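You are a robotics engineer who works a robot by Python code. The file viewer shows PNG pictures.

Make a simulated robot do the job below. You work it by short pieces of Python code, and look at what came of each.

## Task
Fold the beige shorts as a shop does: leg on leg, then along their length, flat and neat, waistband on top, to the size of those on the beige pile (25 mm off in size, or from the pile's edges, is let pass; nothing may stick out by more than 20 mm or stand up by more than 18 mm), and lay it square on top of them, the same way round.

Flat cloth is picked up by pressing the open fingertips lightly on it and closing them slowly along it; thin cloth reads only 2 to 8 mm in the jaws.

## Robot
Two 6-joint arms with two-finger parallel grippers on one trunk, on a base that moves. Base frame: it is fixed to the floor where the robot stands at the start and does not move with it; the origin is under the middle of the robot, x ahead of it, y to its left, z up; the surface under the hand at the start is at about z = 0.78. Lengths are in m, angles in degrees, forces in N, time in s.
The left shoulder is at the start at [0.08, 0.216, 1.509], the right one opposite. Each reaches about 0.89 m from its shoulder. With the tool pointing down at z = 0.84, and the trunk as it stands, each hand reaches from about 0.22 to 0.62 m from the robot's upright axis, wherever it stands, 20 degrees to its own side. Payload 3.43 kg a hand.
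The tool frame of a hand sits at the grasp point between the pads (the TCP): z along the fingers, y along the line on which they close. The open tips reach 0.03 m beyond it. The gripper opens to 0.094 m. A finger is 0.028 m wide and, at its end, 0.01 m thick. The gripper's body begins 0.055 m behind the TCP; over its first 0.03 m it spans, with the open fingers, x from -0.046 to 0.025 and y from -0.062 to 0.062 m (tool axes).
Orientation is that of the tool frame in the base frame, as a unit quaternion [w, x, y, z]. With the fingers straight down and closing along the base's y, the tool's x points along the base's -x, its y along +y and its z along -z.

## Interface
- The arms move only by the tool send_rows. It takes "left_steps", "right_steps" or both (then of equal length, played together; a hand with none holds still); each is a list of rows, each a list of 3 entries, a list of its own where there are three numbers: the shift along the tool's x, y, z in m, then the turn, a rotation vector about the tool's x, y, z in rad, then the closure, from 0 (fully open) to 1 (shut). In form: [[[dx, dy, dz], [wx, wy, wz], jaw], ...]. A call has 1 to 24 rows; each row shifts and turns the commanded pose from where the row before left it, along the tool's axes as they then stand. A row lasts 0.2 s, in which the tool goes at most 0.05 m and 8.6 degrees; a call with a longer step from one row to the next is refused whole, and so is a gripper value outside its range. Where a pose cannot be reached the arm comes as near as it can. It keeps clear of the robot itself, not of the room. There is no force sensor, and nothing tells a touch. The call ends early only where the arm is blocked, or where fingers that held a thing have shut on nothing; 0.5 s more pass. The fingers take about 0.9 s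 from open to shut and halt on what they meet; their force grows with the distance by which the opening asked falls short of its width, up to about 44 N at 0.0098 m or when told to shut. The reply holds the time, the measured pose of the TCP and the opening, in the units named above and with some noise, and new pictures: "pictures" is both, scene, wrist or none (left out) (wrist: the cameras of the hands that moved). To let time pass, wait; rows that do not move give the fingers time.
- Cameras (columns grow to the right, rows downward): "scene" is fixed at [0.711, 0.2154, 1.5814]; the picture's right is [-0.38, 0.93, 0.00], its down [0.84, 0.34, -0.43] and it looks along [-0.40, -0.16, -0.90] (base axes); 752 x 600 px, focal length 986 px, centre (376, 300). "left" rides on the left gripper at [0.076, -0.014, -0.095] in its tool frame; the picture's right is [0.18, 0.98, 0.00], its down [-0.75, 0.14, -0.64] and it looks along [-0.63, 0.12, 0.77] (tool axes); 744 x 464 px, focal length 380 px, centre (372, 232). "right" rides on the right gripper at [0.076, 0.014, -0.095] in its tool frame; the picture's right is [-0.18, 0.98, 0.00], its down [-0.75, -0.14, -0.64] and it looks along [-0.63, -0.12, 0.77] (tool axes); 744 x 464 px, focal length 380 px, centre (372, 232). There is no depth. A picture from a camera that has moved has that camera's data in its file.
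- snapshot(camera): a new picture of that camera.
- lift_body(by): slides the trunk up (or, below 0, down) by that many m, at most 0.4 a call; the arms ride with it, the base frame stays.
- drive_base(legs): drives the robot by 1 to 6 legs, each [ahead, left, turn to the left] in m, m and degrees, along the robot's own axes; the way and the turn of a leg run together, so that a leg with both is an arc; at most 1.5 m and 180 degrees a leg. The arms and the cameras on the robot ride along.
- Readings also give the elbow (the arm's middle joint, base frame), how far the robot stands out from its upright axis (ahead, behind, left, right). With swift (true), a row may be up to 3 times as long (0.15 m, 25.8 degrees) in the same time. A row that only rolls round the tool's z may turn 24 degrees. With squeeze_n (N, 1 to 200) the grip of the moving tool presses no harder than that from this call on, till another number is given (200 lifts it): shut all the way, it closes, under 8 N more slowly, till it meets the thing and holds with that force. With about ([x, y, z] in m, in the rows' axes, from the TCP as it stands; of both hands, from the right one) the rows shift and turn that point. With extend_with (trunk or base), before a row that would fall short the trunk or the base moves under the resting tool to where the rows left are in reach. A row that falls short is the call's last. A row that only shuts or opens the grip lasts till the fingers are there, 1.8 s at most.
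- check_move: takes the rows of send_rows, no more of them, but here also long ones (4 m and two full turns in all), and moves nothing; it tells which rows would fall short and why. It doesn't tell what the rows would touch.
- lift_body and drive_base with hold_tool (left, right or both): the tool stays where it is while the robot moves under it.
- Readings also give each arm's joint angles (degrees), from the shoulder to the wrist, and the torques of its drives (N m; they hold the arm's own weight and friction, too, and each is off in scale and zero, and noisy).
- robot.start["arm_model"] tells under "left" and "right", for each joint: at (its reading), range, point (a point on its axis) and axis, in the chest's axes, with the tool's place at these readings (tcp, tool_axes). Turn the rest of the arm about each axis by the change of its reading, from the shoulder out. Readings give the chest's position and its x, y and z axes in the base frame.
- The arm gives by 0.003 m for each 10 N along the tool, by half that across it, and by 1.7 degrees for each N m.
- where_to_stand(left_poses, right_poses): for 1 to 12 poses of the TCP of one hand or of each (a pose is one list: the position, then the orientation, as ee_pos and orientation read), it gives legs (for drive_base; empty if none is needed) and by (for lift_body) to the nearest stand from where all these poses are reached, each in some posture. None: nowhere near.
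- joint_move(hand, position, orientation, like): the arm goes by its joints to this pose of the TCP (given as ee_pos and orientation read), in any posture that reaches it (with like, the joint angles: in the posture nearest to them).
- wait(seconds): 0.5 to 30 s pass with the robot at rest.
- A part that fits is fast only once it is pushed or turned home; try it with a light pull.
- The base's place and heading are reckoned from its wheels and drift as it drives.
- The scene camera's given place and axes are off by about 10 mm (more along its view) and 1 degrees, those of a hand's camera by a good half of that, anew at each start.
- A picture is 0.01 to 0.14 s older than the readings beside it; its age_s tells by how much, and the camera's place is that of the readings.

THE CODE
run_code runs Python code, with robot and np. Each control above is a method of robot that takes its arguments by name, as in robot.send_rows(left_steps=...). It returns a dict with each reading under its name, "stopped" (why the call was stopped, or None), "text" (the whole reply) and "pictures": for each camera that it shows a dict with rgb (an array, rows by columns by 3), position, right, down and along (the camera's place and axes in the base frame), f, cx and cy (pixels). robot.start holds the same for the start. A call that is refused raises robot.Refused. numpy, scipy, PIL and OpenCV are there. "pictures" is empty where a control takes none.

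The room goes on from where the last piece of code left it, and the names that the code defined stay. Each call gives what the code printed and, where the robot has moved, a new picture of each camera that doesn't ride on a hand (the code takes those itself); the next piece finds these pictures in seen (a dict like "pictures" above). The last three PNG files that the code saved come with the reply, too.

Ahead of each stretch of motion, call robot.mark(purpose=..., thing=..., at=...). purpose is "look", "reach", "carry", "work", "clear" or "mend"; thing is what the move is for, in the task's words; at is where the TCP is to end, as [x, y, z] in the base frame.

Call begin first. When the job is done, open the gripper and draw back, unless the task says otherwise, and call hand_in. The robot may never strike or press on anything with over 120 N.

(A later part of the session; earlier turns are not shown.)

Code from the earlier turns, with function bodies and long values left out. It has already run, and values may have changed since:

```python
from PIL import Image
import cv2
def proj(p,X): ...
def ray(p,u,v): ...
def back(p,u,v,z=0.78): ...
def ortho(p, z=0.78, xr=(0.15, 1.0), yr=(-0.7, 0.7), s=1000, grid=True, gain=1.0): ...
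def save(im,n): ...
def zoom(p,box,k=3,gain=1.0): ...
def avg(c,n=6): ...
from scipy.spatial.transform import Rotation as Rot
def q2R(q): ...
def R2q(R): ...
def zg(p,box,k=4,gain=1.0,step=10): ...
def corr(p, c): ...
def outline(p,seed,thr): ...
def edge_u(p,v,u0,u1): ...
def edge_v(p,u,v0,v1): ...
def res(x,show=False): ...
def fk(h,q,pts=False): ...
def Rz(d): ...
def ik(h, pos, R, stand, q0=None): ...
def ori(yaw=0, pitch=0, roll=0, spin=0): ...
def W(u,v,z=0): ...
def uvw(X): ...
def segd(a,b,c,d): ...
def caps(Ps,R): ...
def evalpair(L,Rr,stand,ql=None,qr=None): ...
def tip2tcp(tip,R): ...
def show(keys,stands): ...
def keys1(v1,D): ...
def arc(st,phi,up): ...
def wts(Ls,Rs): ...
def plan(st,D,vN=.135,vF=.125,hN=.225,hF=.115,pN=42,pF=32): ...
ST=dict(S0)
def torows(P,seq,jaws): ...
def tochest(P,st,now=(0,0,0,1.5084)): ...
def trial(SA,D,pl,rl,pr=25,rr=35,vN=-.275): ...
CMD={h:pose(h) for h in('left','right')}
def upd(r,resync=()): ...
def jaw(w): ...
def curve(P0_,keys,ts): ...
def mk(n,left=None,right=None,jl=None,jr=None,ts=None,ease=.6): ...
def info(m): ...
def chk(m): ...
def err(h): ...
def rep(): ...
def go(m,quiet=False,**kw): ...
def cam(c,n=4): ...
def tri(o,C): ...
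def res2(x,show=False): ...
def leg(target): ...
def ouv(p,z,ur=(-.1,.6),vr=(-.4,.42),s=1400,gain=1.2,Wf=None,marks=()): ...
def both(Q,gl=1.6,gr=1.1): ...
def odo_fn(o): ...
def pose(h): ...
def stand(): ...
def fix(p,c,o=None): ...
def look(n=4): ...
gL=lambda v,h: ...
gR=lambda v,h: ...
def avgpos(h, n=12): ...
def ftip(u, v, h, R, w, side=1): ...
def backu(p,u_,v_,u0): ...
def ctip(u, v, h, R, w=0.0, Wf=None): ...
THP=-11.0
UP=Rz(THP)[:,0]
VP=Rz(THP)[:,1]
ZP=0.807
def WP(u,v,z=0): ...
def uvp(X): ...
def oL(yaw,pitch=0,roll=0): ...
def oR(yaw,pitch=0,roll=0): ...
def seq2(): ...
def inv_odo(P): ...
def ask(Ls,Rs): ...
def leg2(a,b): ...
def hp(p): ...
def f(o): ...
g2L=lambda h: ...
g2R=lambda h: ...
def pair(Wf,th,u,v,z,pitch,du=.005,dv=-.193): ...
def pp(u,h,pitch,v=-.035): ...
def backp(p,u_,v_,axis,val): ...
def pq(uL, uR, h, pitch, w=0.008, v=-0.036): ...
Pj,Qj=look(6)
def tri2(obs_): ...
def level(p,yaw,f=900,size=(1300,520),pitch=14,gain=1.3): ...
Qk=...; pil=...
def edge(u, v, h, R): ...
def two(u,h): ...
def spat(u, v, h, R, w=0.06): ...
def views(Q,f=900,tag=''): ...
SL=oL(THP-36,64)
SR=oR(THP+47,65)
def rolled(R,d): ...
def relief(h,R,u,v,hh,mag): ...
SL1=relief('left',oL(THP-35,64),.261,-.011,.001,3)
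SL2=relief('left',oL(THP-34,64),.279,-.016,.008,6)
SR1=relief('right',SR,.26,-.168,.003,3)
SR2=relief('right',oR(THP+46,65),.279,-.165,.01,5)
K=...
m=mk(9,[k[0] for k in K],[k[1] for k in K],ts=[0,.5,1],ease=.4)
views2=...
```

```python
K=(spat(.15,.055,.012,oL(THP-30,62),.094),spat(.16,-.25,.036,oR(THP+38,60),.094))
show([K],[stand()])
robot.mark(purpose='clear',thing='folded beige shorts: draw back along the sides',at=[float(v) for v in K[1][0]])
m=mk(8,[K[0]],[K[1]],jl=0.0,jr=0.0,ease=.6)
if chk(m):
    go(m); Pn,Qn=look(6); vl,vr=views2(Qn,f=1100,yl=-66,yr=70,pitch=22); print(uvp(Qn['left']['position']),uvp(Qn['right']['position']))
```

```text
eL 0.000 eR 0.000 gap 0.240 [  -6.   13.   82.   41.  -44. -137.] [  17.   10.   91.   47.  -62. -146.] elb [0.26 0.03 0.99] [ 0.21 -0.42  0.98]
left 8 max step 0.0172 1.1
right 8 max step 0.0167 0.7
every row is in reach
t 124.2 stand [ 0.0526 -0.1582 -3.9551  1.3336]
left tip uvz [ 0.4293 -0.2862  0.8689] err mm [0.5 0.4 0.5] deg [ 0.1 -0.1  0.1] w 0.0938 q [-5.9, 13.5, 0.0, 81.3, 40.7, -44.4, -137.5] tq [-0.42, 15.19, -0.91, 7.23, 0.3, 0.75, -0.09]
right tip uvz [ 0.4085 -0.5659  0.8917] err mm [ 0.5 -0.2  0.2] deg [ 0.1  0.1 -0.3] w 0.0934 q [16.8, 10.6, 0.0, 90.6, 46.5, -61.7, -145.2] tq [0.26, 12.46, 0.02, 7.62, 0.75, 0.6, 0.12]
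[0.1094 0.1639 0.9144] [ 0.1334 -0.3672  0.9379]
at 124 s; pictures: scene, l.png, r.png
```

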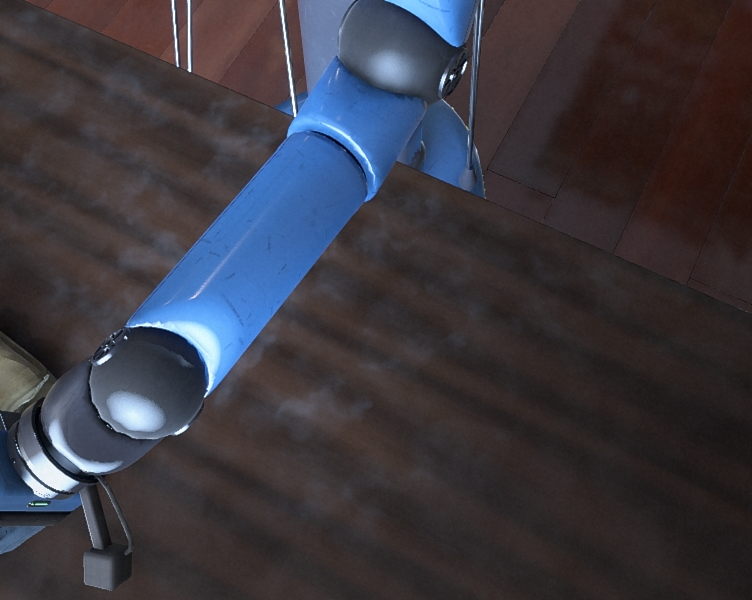

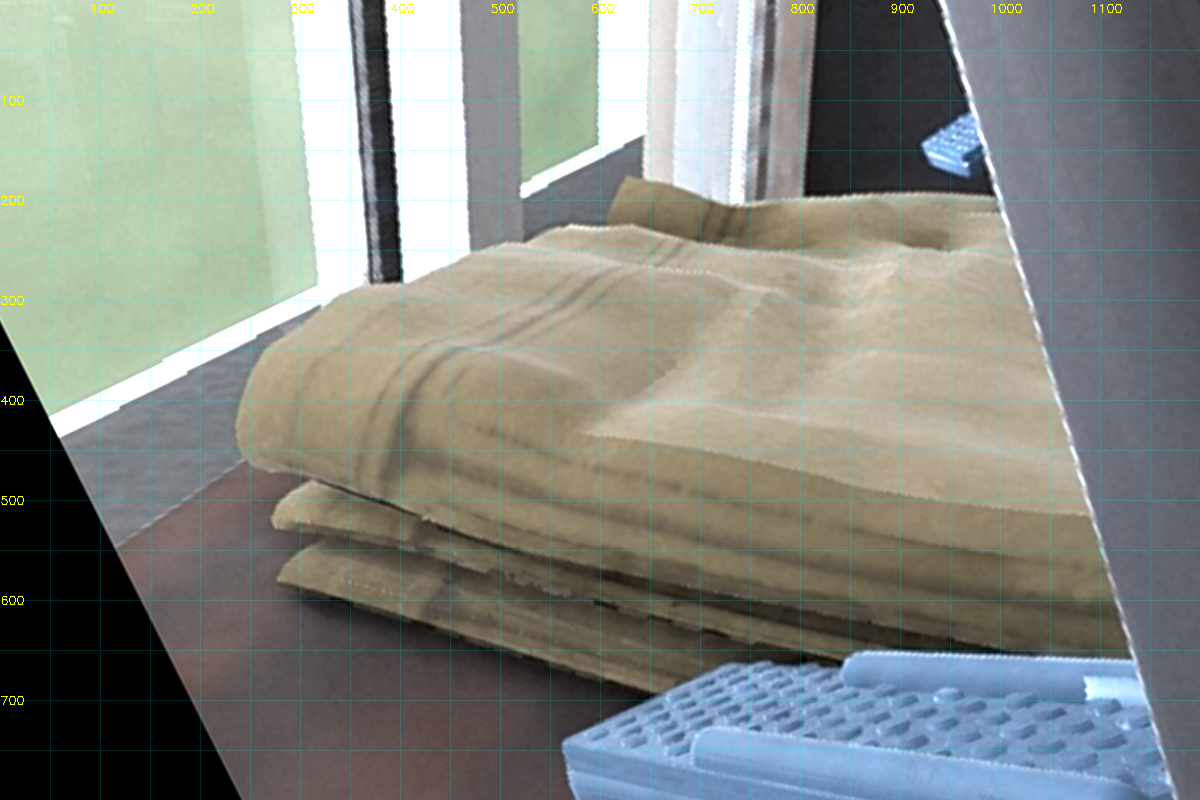

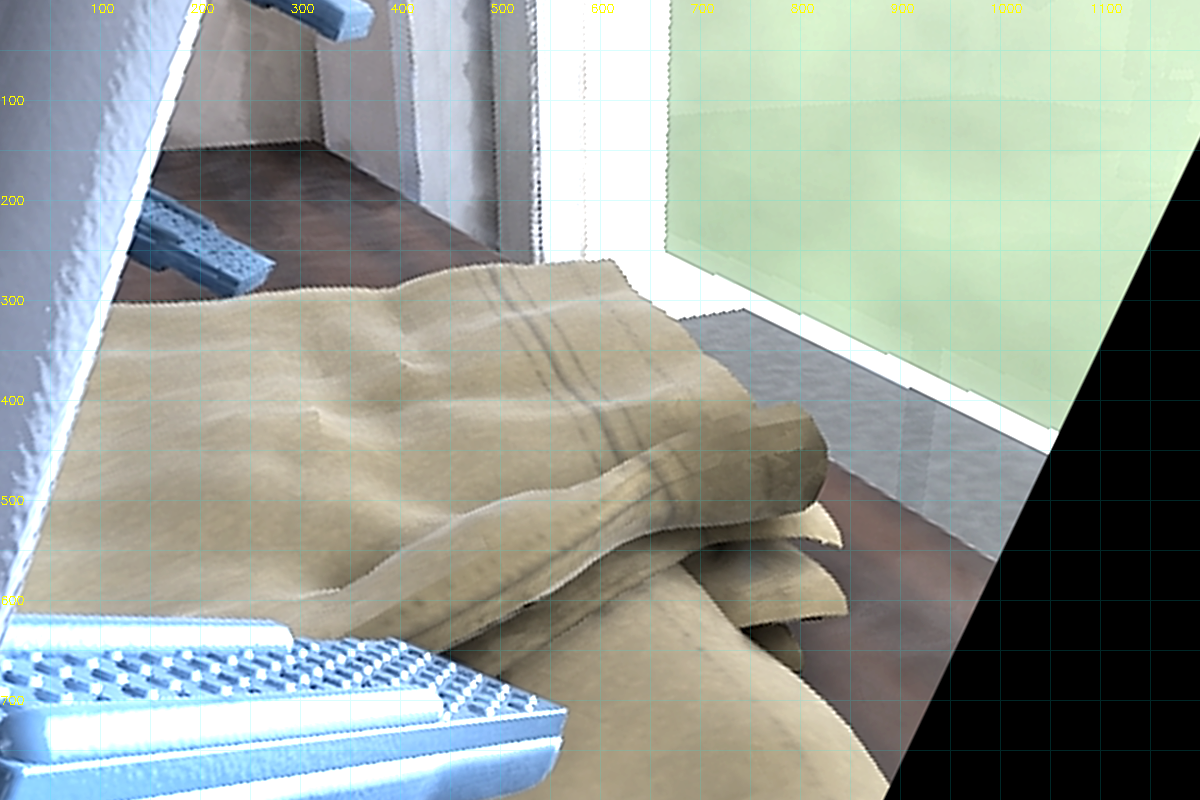

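```python
print('ear far',tri2([(vl,(628,177)),(vr,(800,404))]),'ear seam',tri2([(vl,(735,203)),(vr,(658,447))]))
print('band ridge1',tri2([(vl,(455,347)),(vr,(520,315))]),'ridge2',tri2([(vl,(610,266)),(vr,(600,408))]))
print('wrinkle',tri2([(vl,(765,291)),(vr,(402,357))]),tri2([(vl,(895,265)),(vr,(316,412))]))
print('left end',tri2([(vl,(325,305)),(vr,(612,261))]))
print('lower band corner',[backp(vr,842,547,1,v) for v in(-.175,-.185)],'pile FR',backp(vr,846,612,2,.803),'pile FL',backp(vl,273,524,2,.802),'loop',backp(vl,236,425,1,.003))
# dense check: plane sweep between the two hand cameras over the top of the stack
def hp2(p,s1=1.0,s2=5):
    g=cv2.cvtColor(p['rgb'],cv2.COLOR_RGB2GRAY).astype('f4'); return (cv2.GaussianBlur(g,(0,0),s1)-cv2.GaussianBlur(g,(0,0),s2))
save(np.hstack([ouv(Qn[c],ZP+.024,(.05,.32),(-.32,.05),s=2000,gain=1.3,Wf=WP,marks=pil) for c in('left','right')]),'o.png')
```

```text
ear far (array([ 0.2499, -0.1737,  0.0399]), array([1.7, 2.6])) ear seam (array([ 0.2145, -0.1759,  0.0349]), array([6.3, 9.7]))
band ridge1 (array([ 0.2295, -0.0329,  0.0243]), array([17.8, 11.9])) ridge2 (array([ 0.2277, -0.1148,  0.023 ]), array([13.3, 14.3]))
wrinkle (array([ 0.1782, -0.0894,  0.0315]), array([0.7, 0.7])) (array([ 0.1524, -0.1225,  0.0325]), array([1.1, 1.2]))
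left end (array([ 0.2617, -0.0268,  0.0349]), array([0.3, 0.2]))
lower band corner [array([ 0.2635, -0.175 ,  0.003 ]), array([ 0.2567, -0.185 ,  0.0096])] pile FR [ 0.256 -0.19  -0.004] pile FL [ 0.2576  0.0026 -0.005 ] loop [0.2638 0.003  0.0171]
at 124 s; pictures: o.png
```

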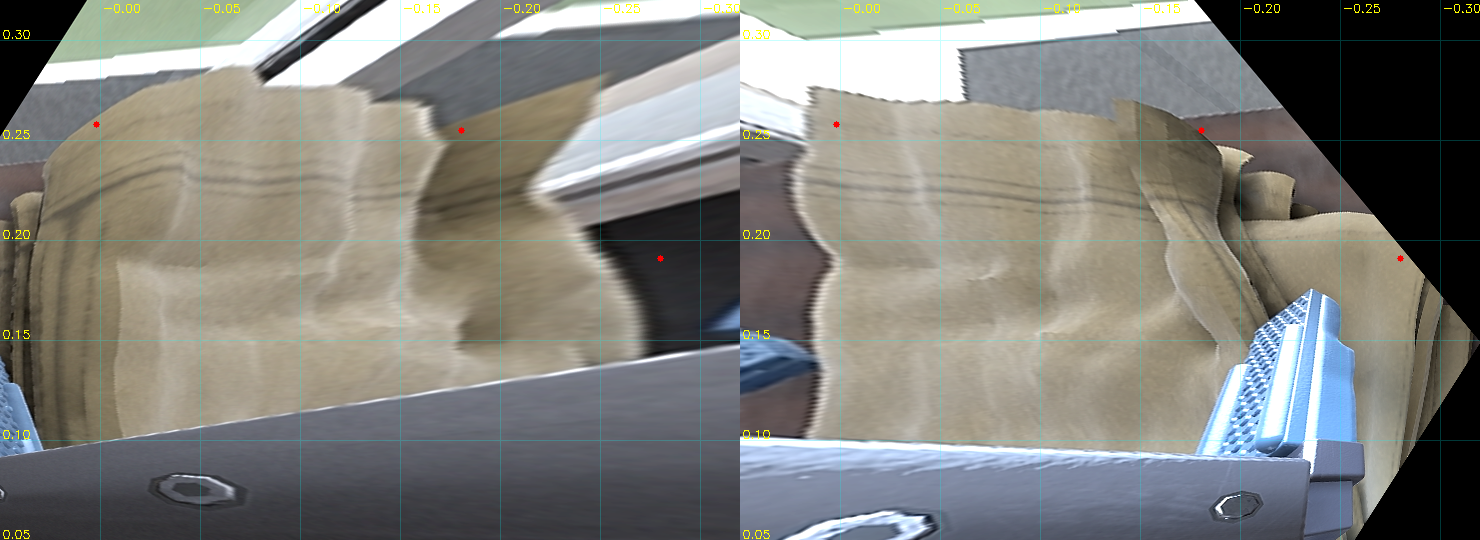

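```python
a=level(Qj['left'],-38); b=level(Qj['right'],36)
print('fold top (left cam)',[backp(a,*uv,0,.018)[[1,2]] for uv in[(250,350),(330,365),(450,355),(560,290),(700,278),(850,252),(940,238)]])
print('fold top (right cam)',[backp(b,*uv,0,.016)[[1,2]] for uv in[(360,215),(450,232),(560,262),(680,288),(770,298),(870,322),(930,335)]])
print('fold underside (left cam)',[backp(a,*uv,0,.008)[[1,2]] for uv in[(280,513),(450,465),(650,405),(830,368),(960,330)]])
print('crease top (right cam)',[backp(vr,*uv,1,-.022)[[0,2]] for uv in[(120,305),(220,299),(300,289),(390,287),(450,270),(520,264),(610,260)]])
print('crease top (left cam)',[backp(vl,*uv,1,-.012)[[0,2]] for uv in[(1085,515),(950,500),(800,465),(700,445),(590,435)]])
print('right edge top',[backp(vl,*uv,1,v)[[0,2]] for uv,v in[((760,200),-.178),((830,196),-.183),((900,194),-.19),((985,196),-.198)]])
# height map by plane sweep between the two present hand pictures
def sweep(Qa,Qb,ur,vr_,hs,s=600,win=13):
    us=np.arange(ur[0],ur[1],1/s); vs=np.arange(vr_[0],vr_[1],1/s); out=[]
    gs=[hp2(q,1.0,7) for q in(Qa,Qb)]
    for h in hs:
        X=WP(0,0,ZP+h)+us[:,None,None]*UP+vs[None,:,None]*VP; I=[]
        for q,g in zip((Qa,Qb),gs):
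            uv,_=proj(q,X); I.append(cv2.remap(g,uv[...,0].astype('f4'),uv[...,1].astype('f4'),cv2.INTER_LINEAR))
        bl=lambda z:cv2.GaussianBlur(z,(0,0),win)
        out.append(bl(I[0]*I[1])/np.sqrt(bl(I[0]**2)*bl(I[1]**2)+1e-6))
    out=np.array(out); return us,vs,np.array(hs)[out.argmax(0)],out.max(0)
us,vs,H,C=sweep(Qk['left'],Qk['right'],(.02,.2),(-.2,0),np.arange(.008,.045,.001))
print((H[::15,::15]*1000).round()); print(C[::15,::15].round(1))
```

```text
fold top (left cam) [array([0.0028, 0.036 ]), array([-0.0105,  0.0301]), array([-0.0342,  0.0268]), array([-0.0604,  0.0357]), array([-0.1004,  0.0317]), array([-0.1562,  0.0299]), array([-0.1988,  0.0281])]
fold top (right cam) [array([-0.0769,  0.0316]), array([-0.1169,  0.0314]), array([-0.1574,  0.0288]), array([-0.194,  0.028]), array([-0.2173,  0.0297]), array([-0.24  ,  0.0286]), array([-0.2522,  0.0283])]
fold underside (left cam) [array([0.0033, 0.0094]), array([-0.0283,  0.0085]), array([-0.0772,  0.0081]), array([-0.1383,  0.0026]), array([-0.1982,  0.001 ])]
crease top (right cam) [array([0.1065, 0.0342]), array([0.1349, 0.0331]), array([0.1589, 0.0339]), array([0.187 , 0.0318]), array([0.2069, 0.0356]), array([0.2306, 0.0354]), array([0.2627, 0.0339])]
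crease top (left cam) [array([0.102 , 0.0237]), array([0.1229, 0.022 ]), array([0.1489, 0.0236]), array([0.1676, 0.024 ]), array([0.1898, 0.022 ])]
right edge top [array([0.2054, 0.0347]), array([0.1841, 0.0368]), array([0.1636, 0.0378]), array([0.1388, 0.0378])]
[[ 9. 13. 11. 10. 17.  9.  8. 30.]
 [ 9.  8. 14. 16. 17. 10.  8. 30.]
 [12. 11. 15. 15. 10. 10. 14. 14.]
 [13. 13. 13. 14. 13. 13. 14. 40.]
 [34. 13. 13. 13. 14. 14. 14. 15.]
 [44. 44. 44. 44. 44. 44. 14. 15.]
 [44. 17. 18. 26. 26. 26. 14. 15.]
 [44. 29. 29. 26.  8. 26. 13. 13.]]
[[0.2 0.1 0.1 0.1 0.1 0.1 0.1 0.1]
 [0.1 0.1 0.1 0.1 0.1 0.1 0.1 0.1]
 [0.1 0.1 0.1 0.1 0.1 0.2 0.1 0.1]
 [0.1 0.2 0.1 0.1 0.2 0.2 0.1 0.1]
 [0.2 0.1 0.2 0.2 0.2 0.1 0.1 0. ]
 [0.3 0.2 0.2 0.2 0.1 0.1 0.2 0.2]
 [0.3 0.2 0.2 0.2 0.2 0.1 0.2 0.2]
 [0.3 0.2 0.2 0.2 0.2 0.1 0.2 0.2]]
at 124 s; pictures: none, as the robot has not moved
```

```python
def eartip(u,v,h,pitch,roll): return tip2tcp(WP(u,v,ZP+h),ori(THP,pitch,roll))
E0=eartip(.238,-.173,.062,15,0); E1=eartip(.238,-.173,.0255,14,0)
mid=tip2tcp(WP(.205,-.205,ZP+.095),ori(THP,30,18,62))
Ls=[eartip(.238,-.163,.06,15,25),eartip(.234,-.128,.095,17,55),eartip(.230,-.088,.112,18,72),eartip(.238,-.158,.036,18,62)]
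q=ST['right_joint angles']
for k in [mid,E0,E1]+Ls:
    ql,q,el,er,d,_,_=evalpair(CMD['left'],k,stand(),ST['left_joint angles'],q); print(q.round(0),round(er,4),round(d,3))
robot.mark(purpose='mend',thing='folded beige shorts: take the curl out of the waistband end',at=[float(v) for v in E1[0]])
m=mk(24,None,[mid,E0,E1],jr=list(np.linspace(0,jaw(.04),15)[1:])+[jaw(.04)]*10,ts=[0,.41,.82,1],ease=.15)
if chk(m):
    go(m); Pn,Qn=look(5); vl=level(Qn['left'],-66,f=1600,size=(1000,600),pitch=15); save(vl['rgb'],'l.png'); save(zoom(Qn['right'],(100,0,640,330),2.2,1.3),'r.png')
```

```text
[  5.  23.   0.  89.  15. -80. -53.] 0.0 0.212
[ -4.  41.   0.  58.  -3. -84.  11.] 0.0 0.15
[ -4.  42.   0.  50.  -3. -78.  11.] 0.0 0.137
[  4.  38.   0.  58.  24. -80.   5.] 0.0 0.178
[ 10.  36.   0.  55.  55. -76.  -1.] 0.0 0.15
[  8.  36.   0.  47.  74. -71.  -7.] 0.0 0.117
[ 14.  50.   0.  12.  71. -67. -30.] 0.0003 0.178
right 24 max step 0.0088 8.4
every row is in reach
t 129.5 stand [ 0.0526 -0.1582 -3.9551  1.3336]
left tip uvz [ 0.4292 -0.2861  0.8692] err mm [0.4 0.5 0.8] deg [ 0.1 -0.1  0.1] w 0.0938 q [-5.9, 13.5, 0.0, 81.3, 40.7, -44.4, -137.5] tq [-0.02, 14.73, -0.92, 7.55, 0.21, 0.78, -0.03]
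right tip uvz [ 0.4737 -0.5091  0.8327] err mm [-0.   0.7  0.2] deg [ 0.  -0.1  0.1] w 0.0398 q [-4.3, 42.3, 0.0, 48.9, -2.8, -77.5, 11.6] tq [0.39, 20.43, 0.03, 6.76, 0.0, 0.16, 0.07]
at 130 s; pictures: scene, l.png, r.png
```

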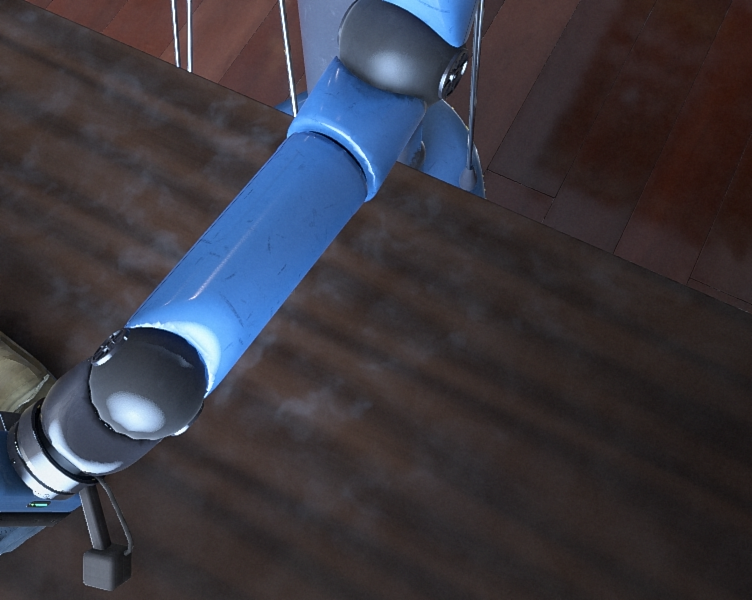

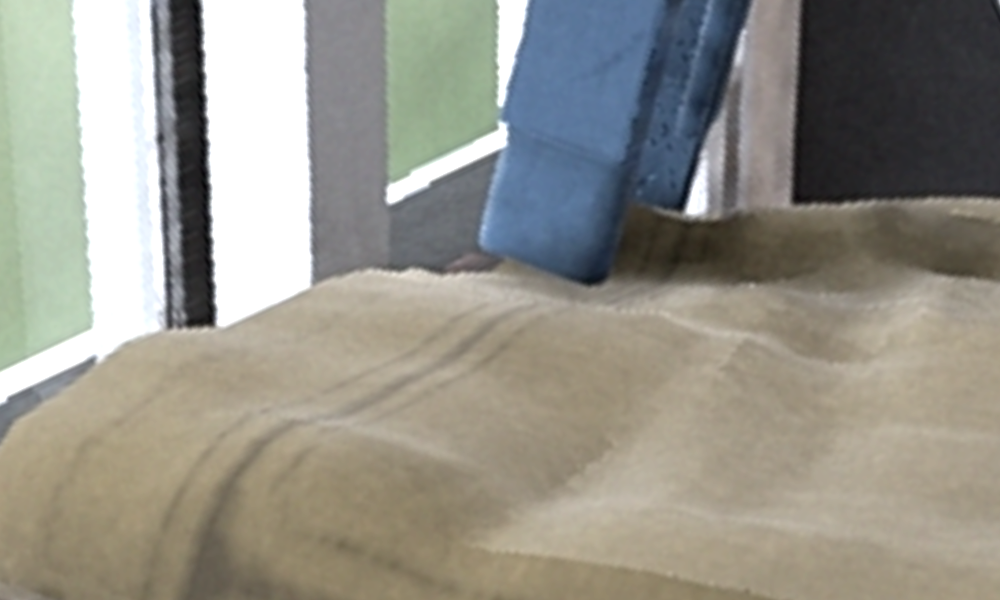

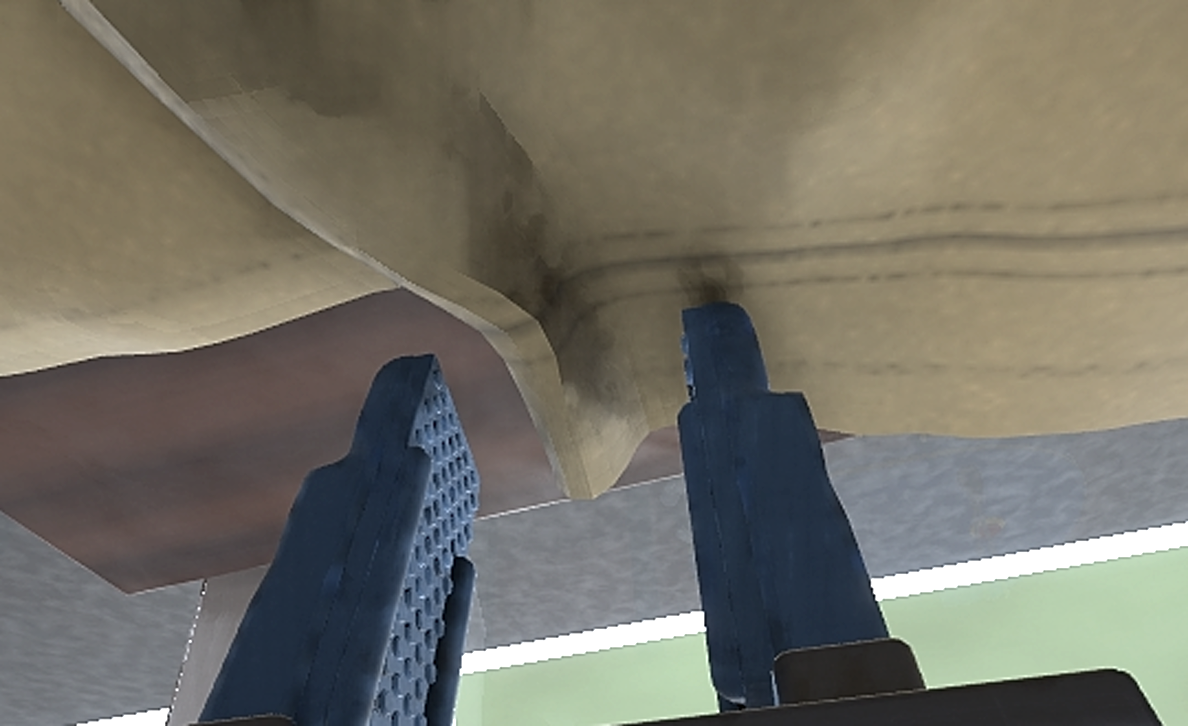

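```python
m=mk(2,None,[E1],jr=[1.0,1.0]); go(m,quiet=True); print(ST['right_width'])
Ls=[eartip(.237,-.160,.062,16,24),eartip(.233,-.124,.094,19,54),eartip(.229,-.080,.108,21,74)]
m=mk(15,None,Ls,ease=.3)
if ST['right_width']>0.0008 and chk(m):
    go(m); Pn,Qn=look(5); vl=level(Qn['left'],-66,f=1000,size=(1100,800),pitch=10); save(vl['rgb'],'l.png'); save(level(Qn['right'],10,f=600,size=(1100,800),pitch=22)['rgb'],'r.png')
```

```text
0.0031
right 15 max step 0.0088 7.4
every row is in reach
t 134.1 stand [ 0.0526 -0.1582 -3.9551  1.3337]
left tip uvz [ 0.4293 -0.2862  0.8692] err mm [0.5 0.4 0.8] deg [ 0.1 -0.1  0.1] w 0.0938 q [-5.9, 13.5, 0.0, 81.3, 40.7, -44.4, -137.5] tq [-0.19, 14.55, -1.43, 7.65, 0.27, 0.74, -0.04]
right tip uvz [ 0.4754 -0.4165  0.9156] err mm [ 0.5 -0.2  0.6] deg [0. 0. 0.] w 0.0029 q [7.3, 33.8, 0.0, 48.9, 76.8, -67.4, -7.6] tq [0.65, 19.32, -0.27, 6.54, 1.22, -0.21, 0.21]
at 135 s; pictures: scene, l.png, r.png
```

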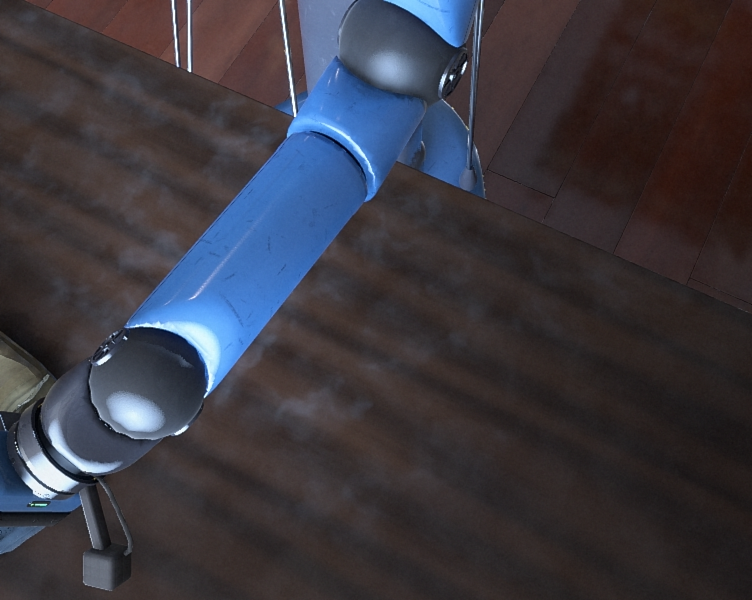

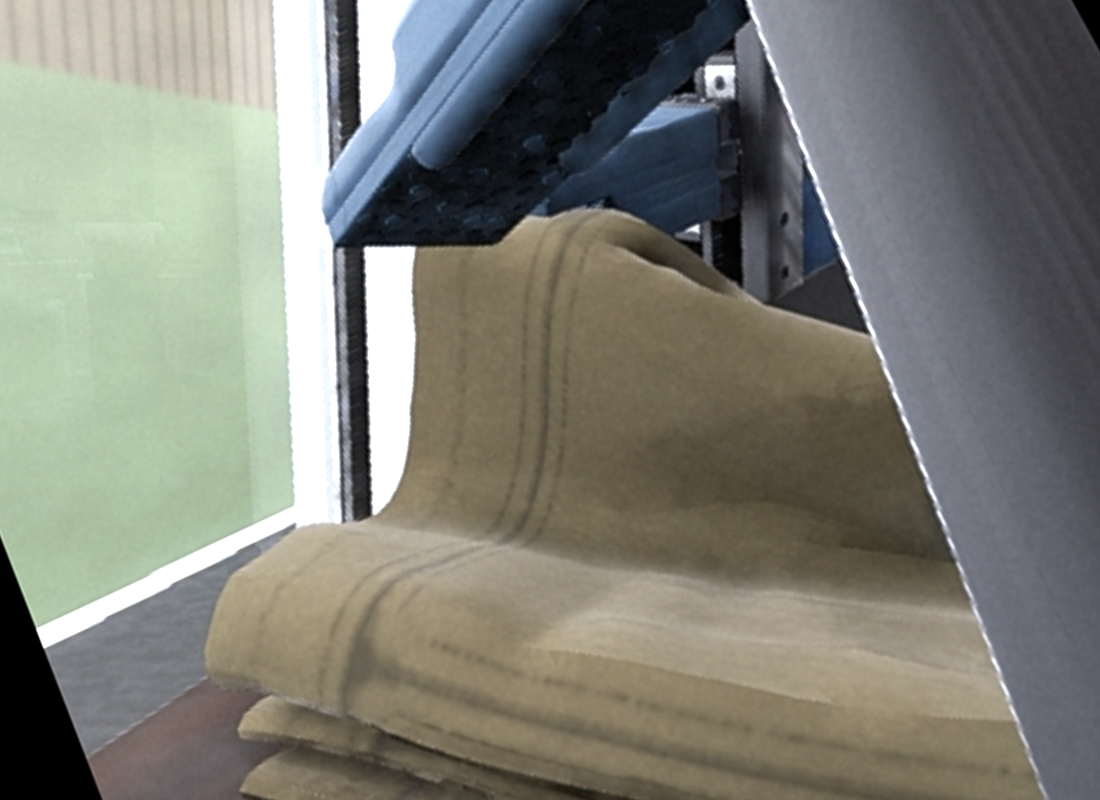

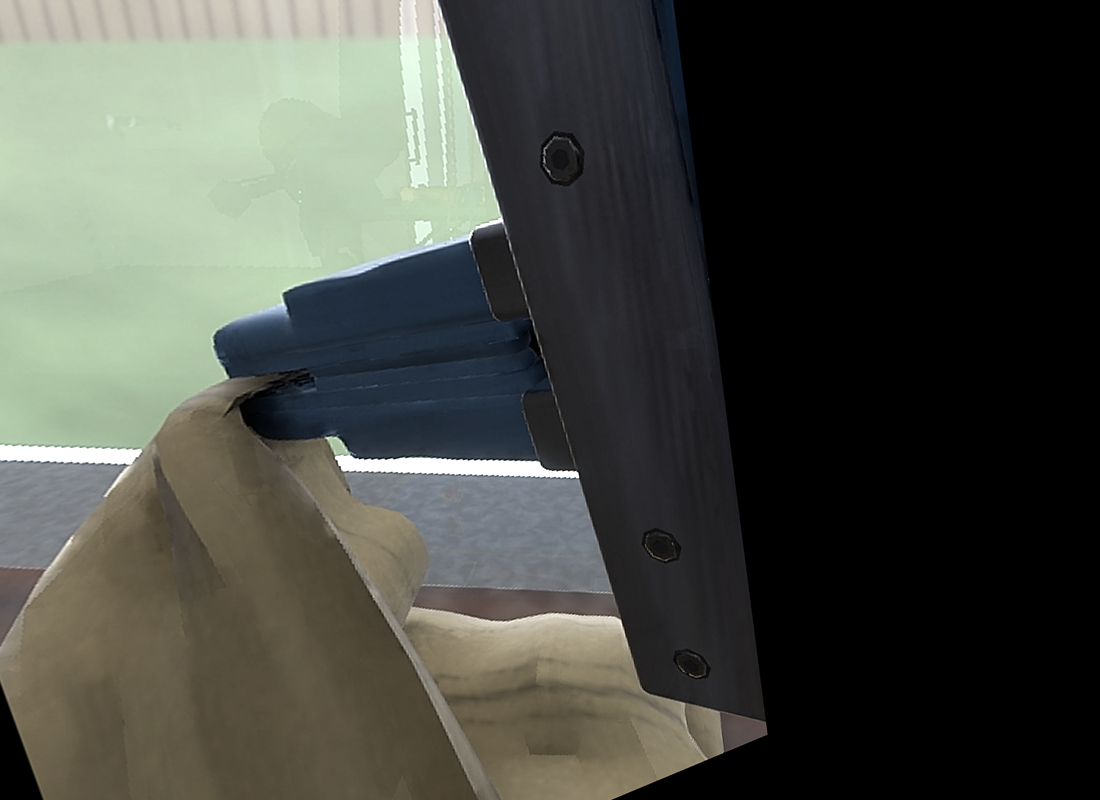

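```python
import inspect
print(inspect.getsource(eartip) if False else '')
P,Q=look(1) if False else look(2)
rep()
m=mk(14,None,[eartip(.233,-.124,.09,21,66), eartip(.237,-.155,.056,23,60), eartip(.238,-.172,.032,24,55)])
print(chk(m))
save(level(Q['left'],-66,420,(900,600),25),'a.png')
from PIL import Image
Image.fromarray(P['right']['rgb']).save('b.png')
```

```text
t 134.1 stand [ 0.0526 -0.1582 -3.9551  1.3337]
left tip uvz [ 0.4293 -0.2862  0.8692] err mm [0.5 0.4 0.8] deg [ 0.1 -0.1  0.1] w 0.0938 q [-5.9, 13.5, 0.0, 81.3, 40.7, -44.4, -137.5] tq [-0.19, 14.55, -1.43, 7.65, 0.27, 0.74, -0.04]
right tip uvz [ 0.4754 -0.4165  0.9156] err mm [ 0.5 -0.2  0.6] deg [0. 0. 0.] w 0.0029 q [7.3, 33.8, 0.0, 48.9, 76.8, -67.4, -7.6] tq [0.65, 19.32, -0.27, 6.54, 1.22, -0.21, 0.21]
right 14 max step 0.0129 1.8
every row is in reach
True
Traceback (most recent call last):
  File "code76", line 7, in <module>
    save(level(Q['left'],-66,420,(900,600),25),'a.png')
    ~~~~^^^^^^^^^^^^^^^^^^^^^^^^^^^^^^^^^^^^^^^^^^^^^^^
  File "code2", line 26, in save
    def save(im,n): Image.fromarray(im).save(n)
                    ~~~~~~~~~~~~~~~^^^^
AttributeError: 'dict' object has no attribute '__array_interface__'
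at 135 s; pictures: scene
```

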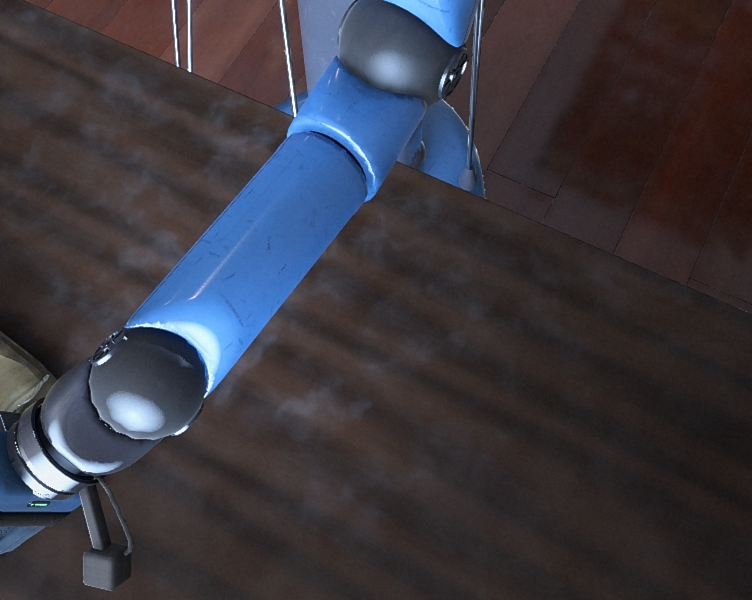

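```python
lv=level(Q['left'],-66,420,(900,600),25)
print(lv.keys())
save(lv['rgb'],'a.png')
save(P['right']['rgb'],'b.png')
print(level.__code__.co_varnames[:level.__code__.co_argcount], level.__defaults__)
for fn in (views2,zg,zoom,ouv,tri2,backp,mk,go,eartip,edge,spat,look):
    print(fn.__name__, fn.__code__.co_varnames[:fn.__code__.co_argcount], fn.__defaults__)
```

```text
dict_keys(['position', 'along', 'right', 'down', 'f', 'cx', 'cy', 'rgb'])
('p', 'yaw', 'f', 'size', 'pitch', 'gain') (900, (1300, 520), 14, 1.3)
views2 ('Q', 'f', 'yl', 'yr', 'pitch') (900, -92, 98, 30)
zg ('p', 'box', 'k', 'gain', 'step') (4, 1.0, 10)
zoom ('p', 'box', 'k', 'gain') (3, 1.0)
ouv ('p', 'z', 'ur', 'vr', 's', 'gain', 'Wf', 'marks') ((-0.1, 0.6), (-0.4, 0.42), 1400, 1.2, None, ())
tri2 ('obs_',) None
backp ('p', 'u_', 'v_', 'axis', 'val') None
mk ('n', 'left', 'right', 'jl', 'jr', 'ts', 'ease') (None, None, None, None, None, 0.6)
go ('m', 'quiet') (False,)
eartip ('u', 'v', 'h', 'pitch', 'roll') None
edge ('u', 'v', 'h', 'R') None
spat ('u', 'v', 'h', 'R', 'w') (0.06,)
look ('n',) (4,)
at 135 s; pictures: a.png, b.png
```

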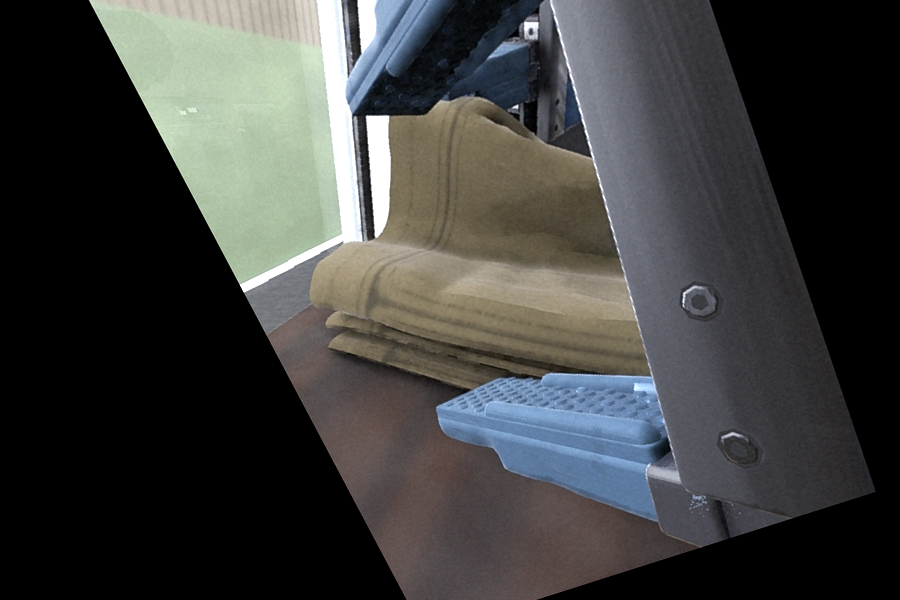

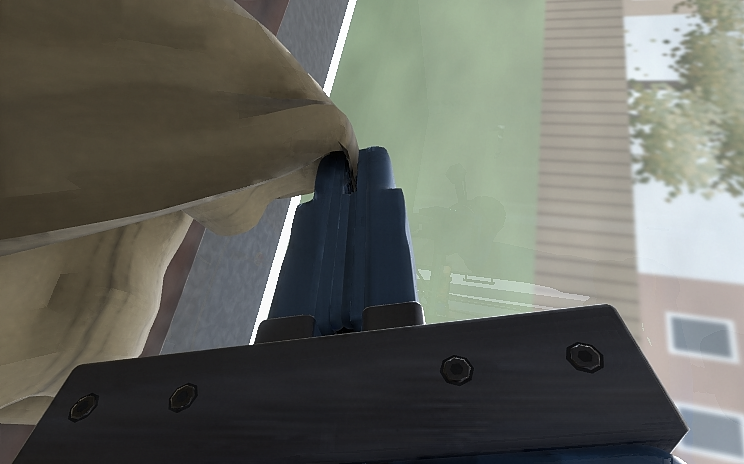

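```python
k3=eartip(.238,-.172,.032,24,55)
robot.mark(purpose="mend",thing="waistband end of the beige shorts",at=[float(x) for x in k3[0]])
m=mk(14,None,[eartip(.233,-.124,.09,21,66), eartip(.237,-.155,.056,23,60), k3])
go(m)
P,Q=look(2)
save(level(Q['left'],-66,620,(1000,640),20)['rgb'],'a.png')
save(P['right']['rgb'],'b.png')
```

```text
t 137.6 stand [ 0.0526 -0.1582 -3.9551  1.3336]
left tip uvz [ 0.4292 -0.2862  0.8691] err mm [0.5 0.4 0.7] deg [ 0. -0.  0.] w 0.0938 q [-5.9, 13.5, 0.0, 81.3, 40.7, -44.4, -137.5] tq [-0.33, 14.58, -1.33, 7.68, 0.22, 0.76, -0.05]
right tip uvz [ 0.4737 -0.5086  0.8396] err mm [-0.3  0.2  0.5] deg [ 0.2 -0.2 -0. ] w 0.0029 q [13.3, 34.8, 0.0, 44.5, 60.4, -65.5, -13.7] tq [0.72, 18.44, -0.1, 6.56, 1.04, 0.04, 0.09]
at 138 s; pictures: scene, a.png, b.png
```

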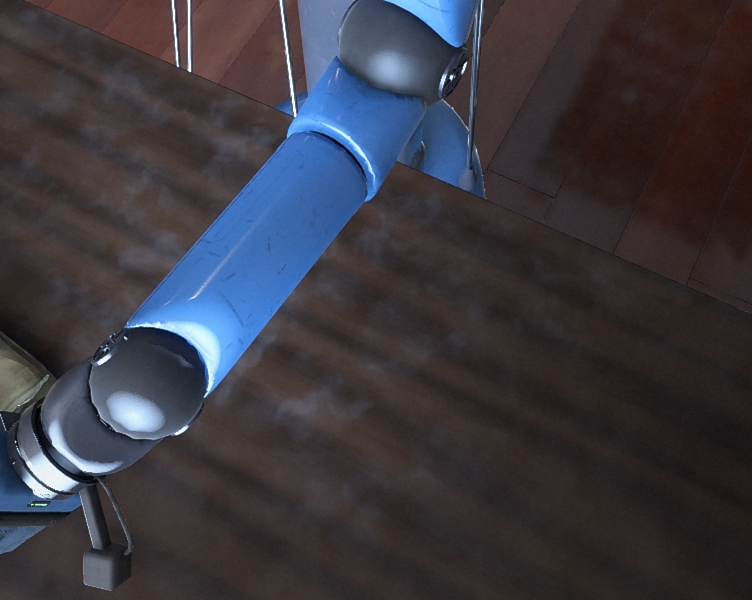

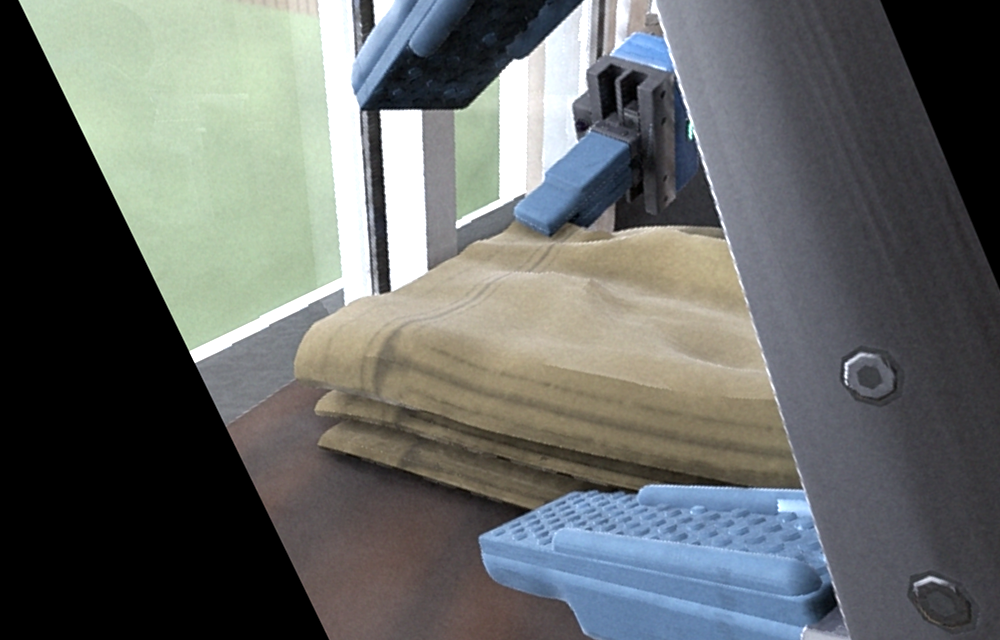

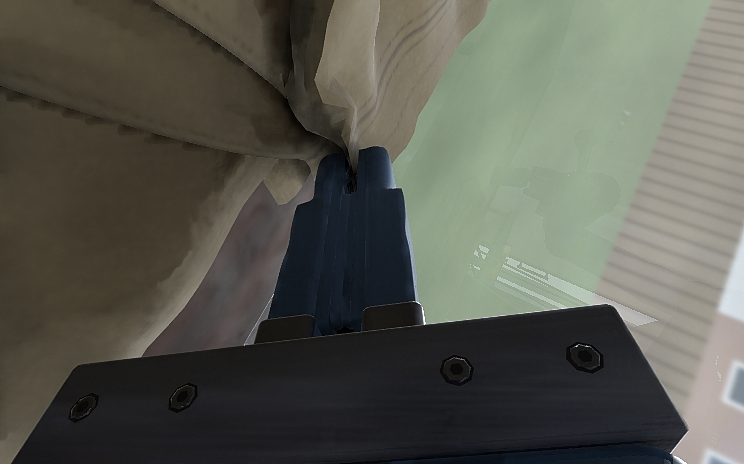

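```python
p0,R0=k3
def dirp(d):
    a=np.radians(THP); c,s=np.cos(a),np.sin(a)
    return np.array([c*d[0]+s*d[1],-s*d[0]+c*d[1],d[2]])
print('x',dirp(R0[:,0]).round(2),'y',dirp(R0[:,1]).round(2),'z',dirp(R0[:,2]).round(2))
vdir=WP(0,1,0)-WP(0,0,0); udir=WP(1,0,0)-WP(0,0,0)
print(vdir,udir)
k4=(p0-0.02*R0[:,2]-0.012*vdir,R0)
k5=(p0-0.05*R0[:,2]-0.035*vdir+np.array([0,0,0.004]),R0)
m1=mk(3,None,[k3],jr=jaw(0.022))
m2=mk(6,None,[k4,k5],jr=jaw(0.022))
print(m1); print(chk(m2))
```

```text
x [-0.91  0.33 -0.23] y [-0.    0.57  0.82] z [ 0.41  0.75 -0.52]
[0.1908 0.9816 0.    ] [ 0.9816 -0.1908  0.    ]
{'right': ([[[0.0, 0.0, 0.0], [0.0, -4.923806218413507e-17, -8.858248698145661e-18], 0.9219858156028369], [[0.0, 0.0, 0.0], [-5.684276094482678e-17, 3.5027371947928377e-17, 2.4318467536424572e-17], 0.8439716312056738], [[0.0, 0.0, 0.0], [0.0, -3.4361567091143895e-17, 5.300138167642342e-17], 0.7659574468085106]], [(array([ 0.745 , -0.406 ,  0.8547]), array([[-0.8332,  0.1094,  0.5421],
       [ 0.5014,  0.563 ,  0.657 ],
       [-0.2333,  0.8192, -0.524 ]])), (array([ 0.745 , -0.406 ,  0.8547]), array([[-0.8332,  0.1094,  0.5421],
       [ 0.5014,  0.563 ,  0.657 ],
       [-0.2333,  0.8192, -0.524 ]])), (array([ 0.745 , -0.406 ,  0.8547]), array([[-0.8332,  0.1094,  0.5421],
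       [ 0.5014,  0.563 ,  0.657 ],
       [-0.2333,  0.8192, -0.524 ]]))], [np.float64(0.9219858156028369), np.float64(0.8439716312056738), np.float64(0.7659574468085106)])}
right 6 max step 0.0192 0.0
every row is in reach
True
at 138 s; pictures: scene
```

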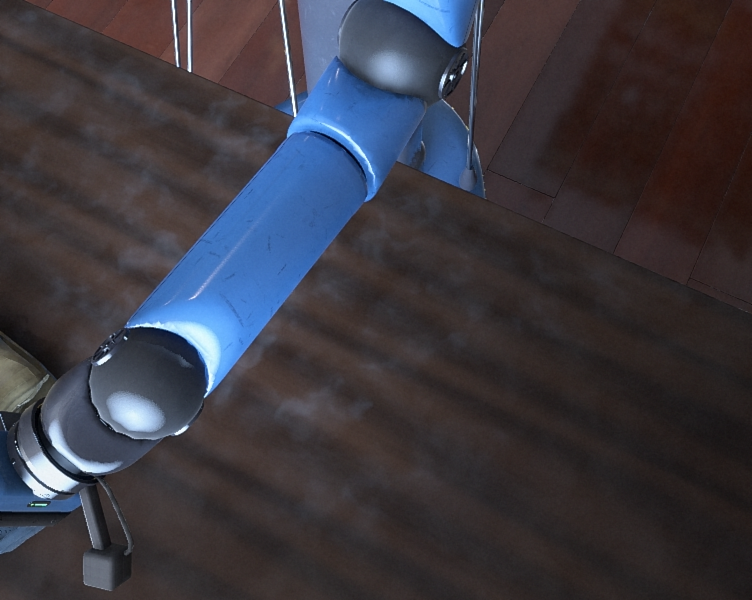

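```python
robot.mark(purpose="clear",thing="waistband end of the beige shorts",at=[float(x) for x in k5[0]])
go(mk(3,None,[k3],jr=jaw(0.022)),quiet=True)
go(mk(6,None,[k4,k5],jr=jaw(0.03)))
P,Q=look(3)
save(level(Q['left'],-66,900,(1100,640),16)['rgb'],'a.png')
save(P['right']['rgb'],'b.png')
```

```text
t 140.8 stand [ 0.0526 -0.1582 -3.9551  1.3336]
left tip uvz [ 0.4292 -0.2863  0.8692] err mm [0.4 0.3 0.8] deg [ 0.1 -0.1  0.1] w 0.0938 q [-5.9, 13.5, 0.0, 81.3, 40.7, -44.4, -137.5] tq [-0.23, 14.73, -1.25, 7.69, 0.19, 0.79, 0.02]
right tip uvz [ 0.4453 -0.5793  0.8698] err mm [-0.7 -0.6  0.5] deg [ 0.2 -0.3 -0.1] w 0.0301 q [21.4, 31.1, 0.0, 56.5, 58.3, -76.4, -10.5] tq [0.16, 18.28, -0.11, 6.07, 1.1, -0.03, 0.1]
at 141 s; pictures: scene, a.png, b.png
```

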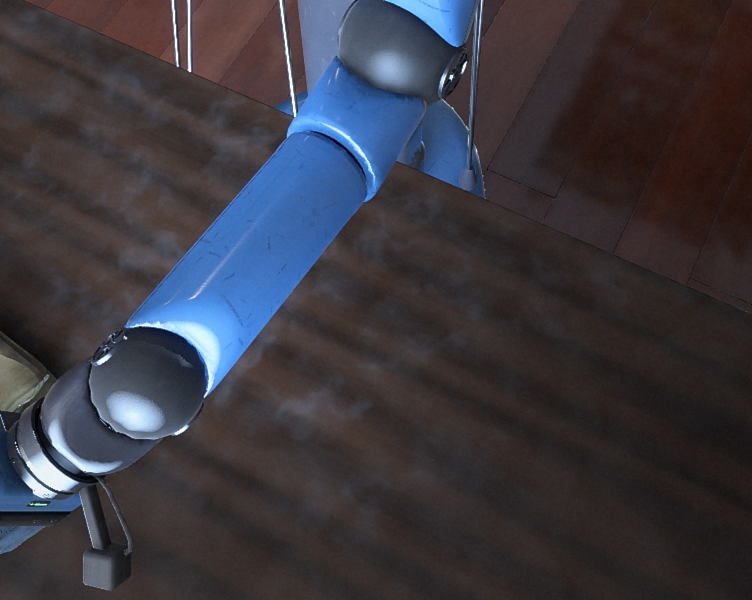

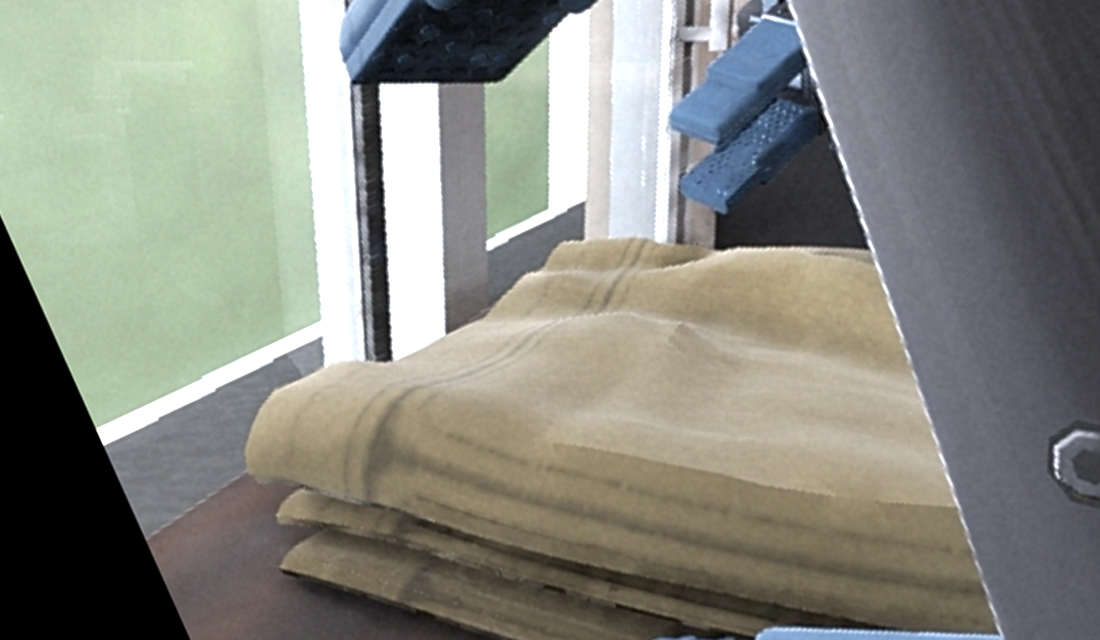

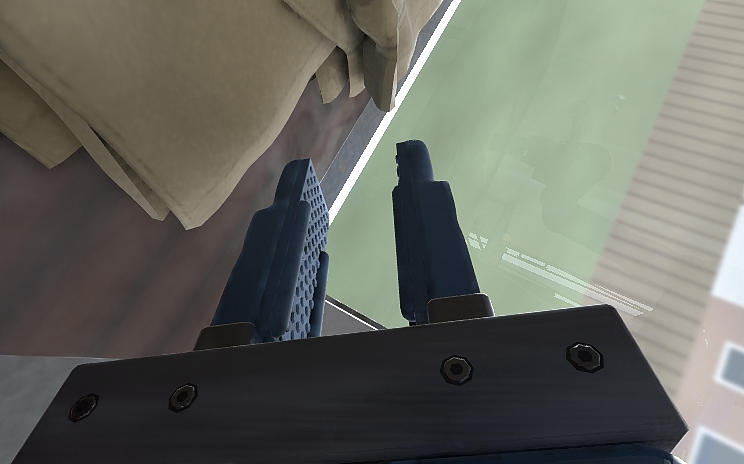

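```python
lv=level(Q['left'],-66,900,(1100,640),16)
rv=level(Q['right'],40,700,(1100,700),40)
save(rv['rgb'],'b.png')
print(uvp(Q['left']['position']),uvp(Q['right']['position']))
print(tri2([(lv,(560,243)),(Q['right'],(390,111))]))
for px in [(560,243),(640,238),(690,247),(740,249),(800,250),(860,252)]:
    print(px,[np.round(backp(lv,px[0],px[1],1,v),3) for v in (-0.15,-0.18)])
im=zg(Q['right'],(250,0,470,150),5,1.5)
save(im,'a.png')
```

```text
[0.1094 0.1639 0.9148] [ 0.0957 -0.3013  0.9313]
(array([ 0.257 , -0.179 ,  0.0337]), array([2.2, 1.7]))
(560, 243) [array([ 0.245, -0.15 ,  0.041]), array([ 0.258, -0.18 ,  0.034])]
(640, 238) [array([ 0.213, -0.15 ,  0.045]), array([ 0.223, -0.18 ,  0.039])]
(690, 247) [array([ 0.194, -0.15 ,  0.043]), array([ 0.202, -0.18 ,  0.037])]
(740, 249) [array([ 0.175, -0.15 ,  0.044]), array([ 0.182, -0.18 ,  0.038])]
(800, 250) [array([ 0.155, -0.15 ,  0.045]), array([ 0.159, -0.18 ,  0.039])]
(860, 252) [array([ 0.135, -0.15 ,  0.046]), array([ 0.138, -0.18 ,  0.041])]
at 141 s; pictures: b.png, a.png
```

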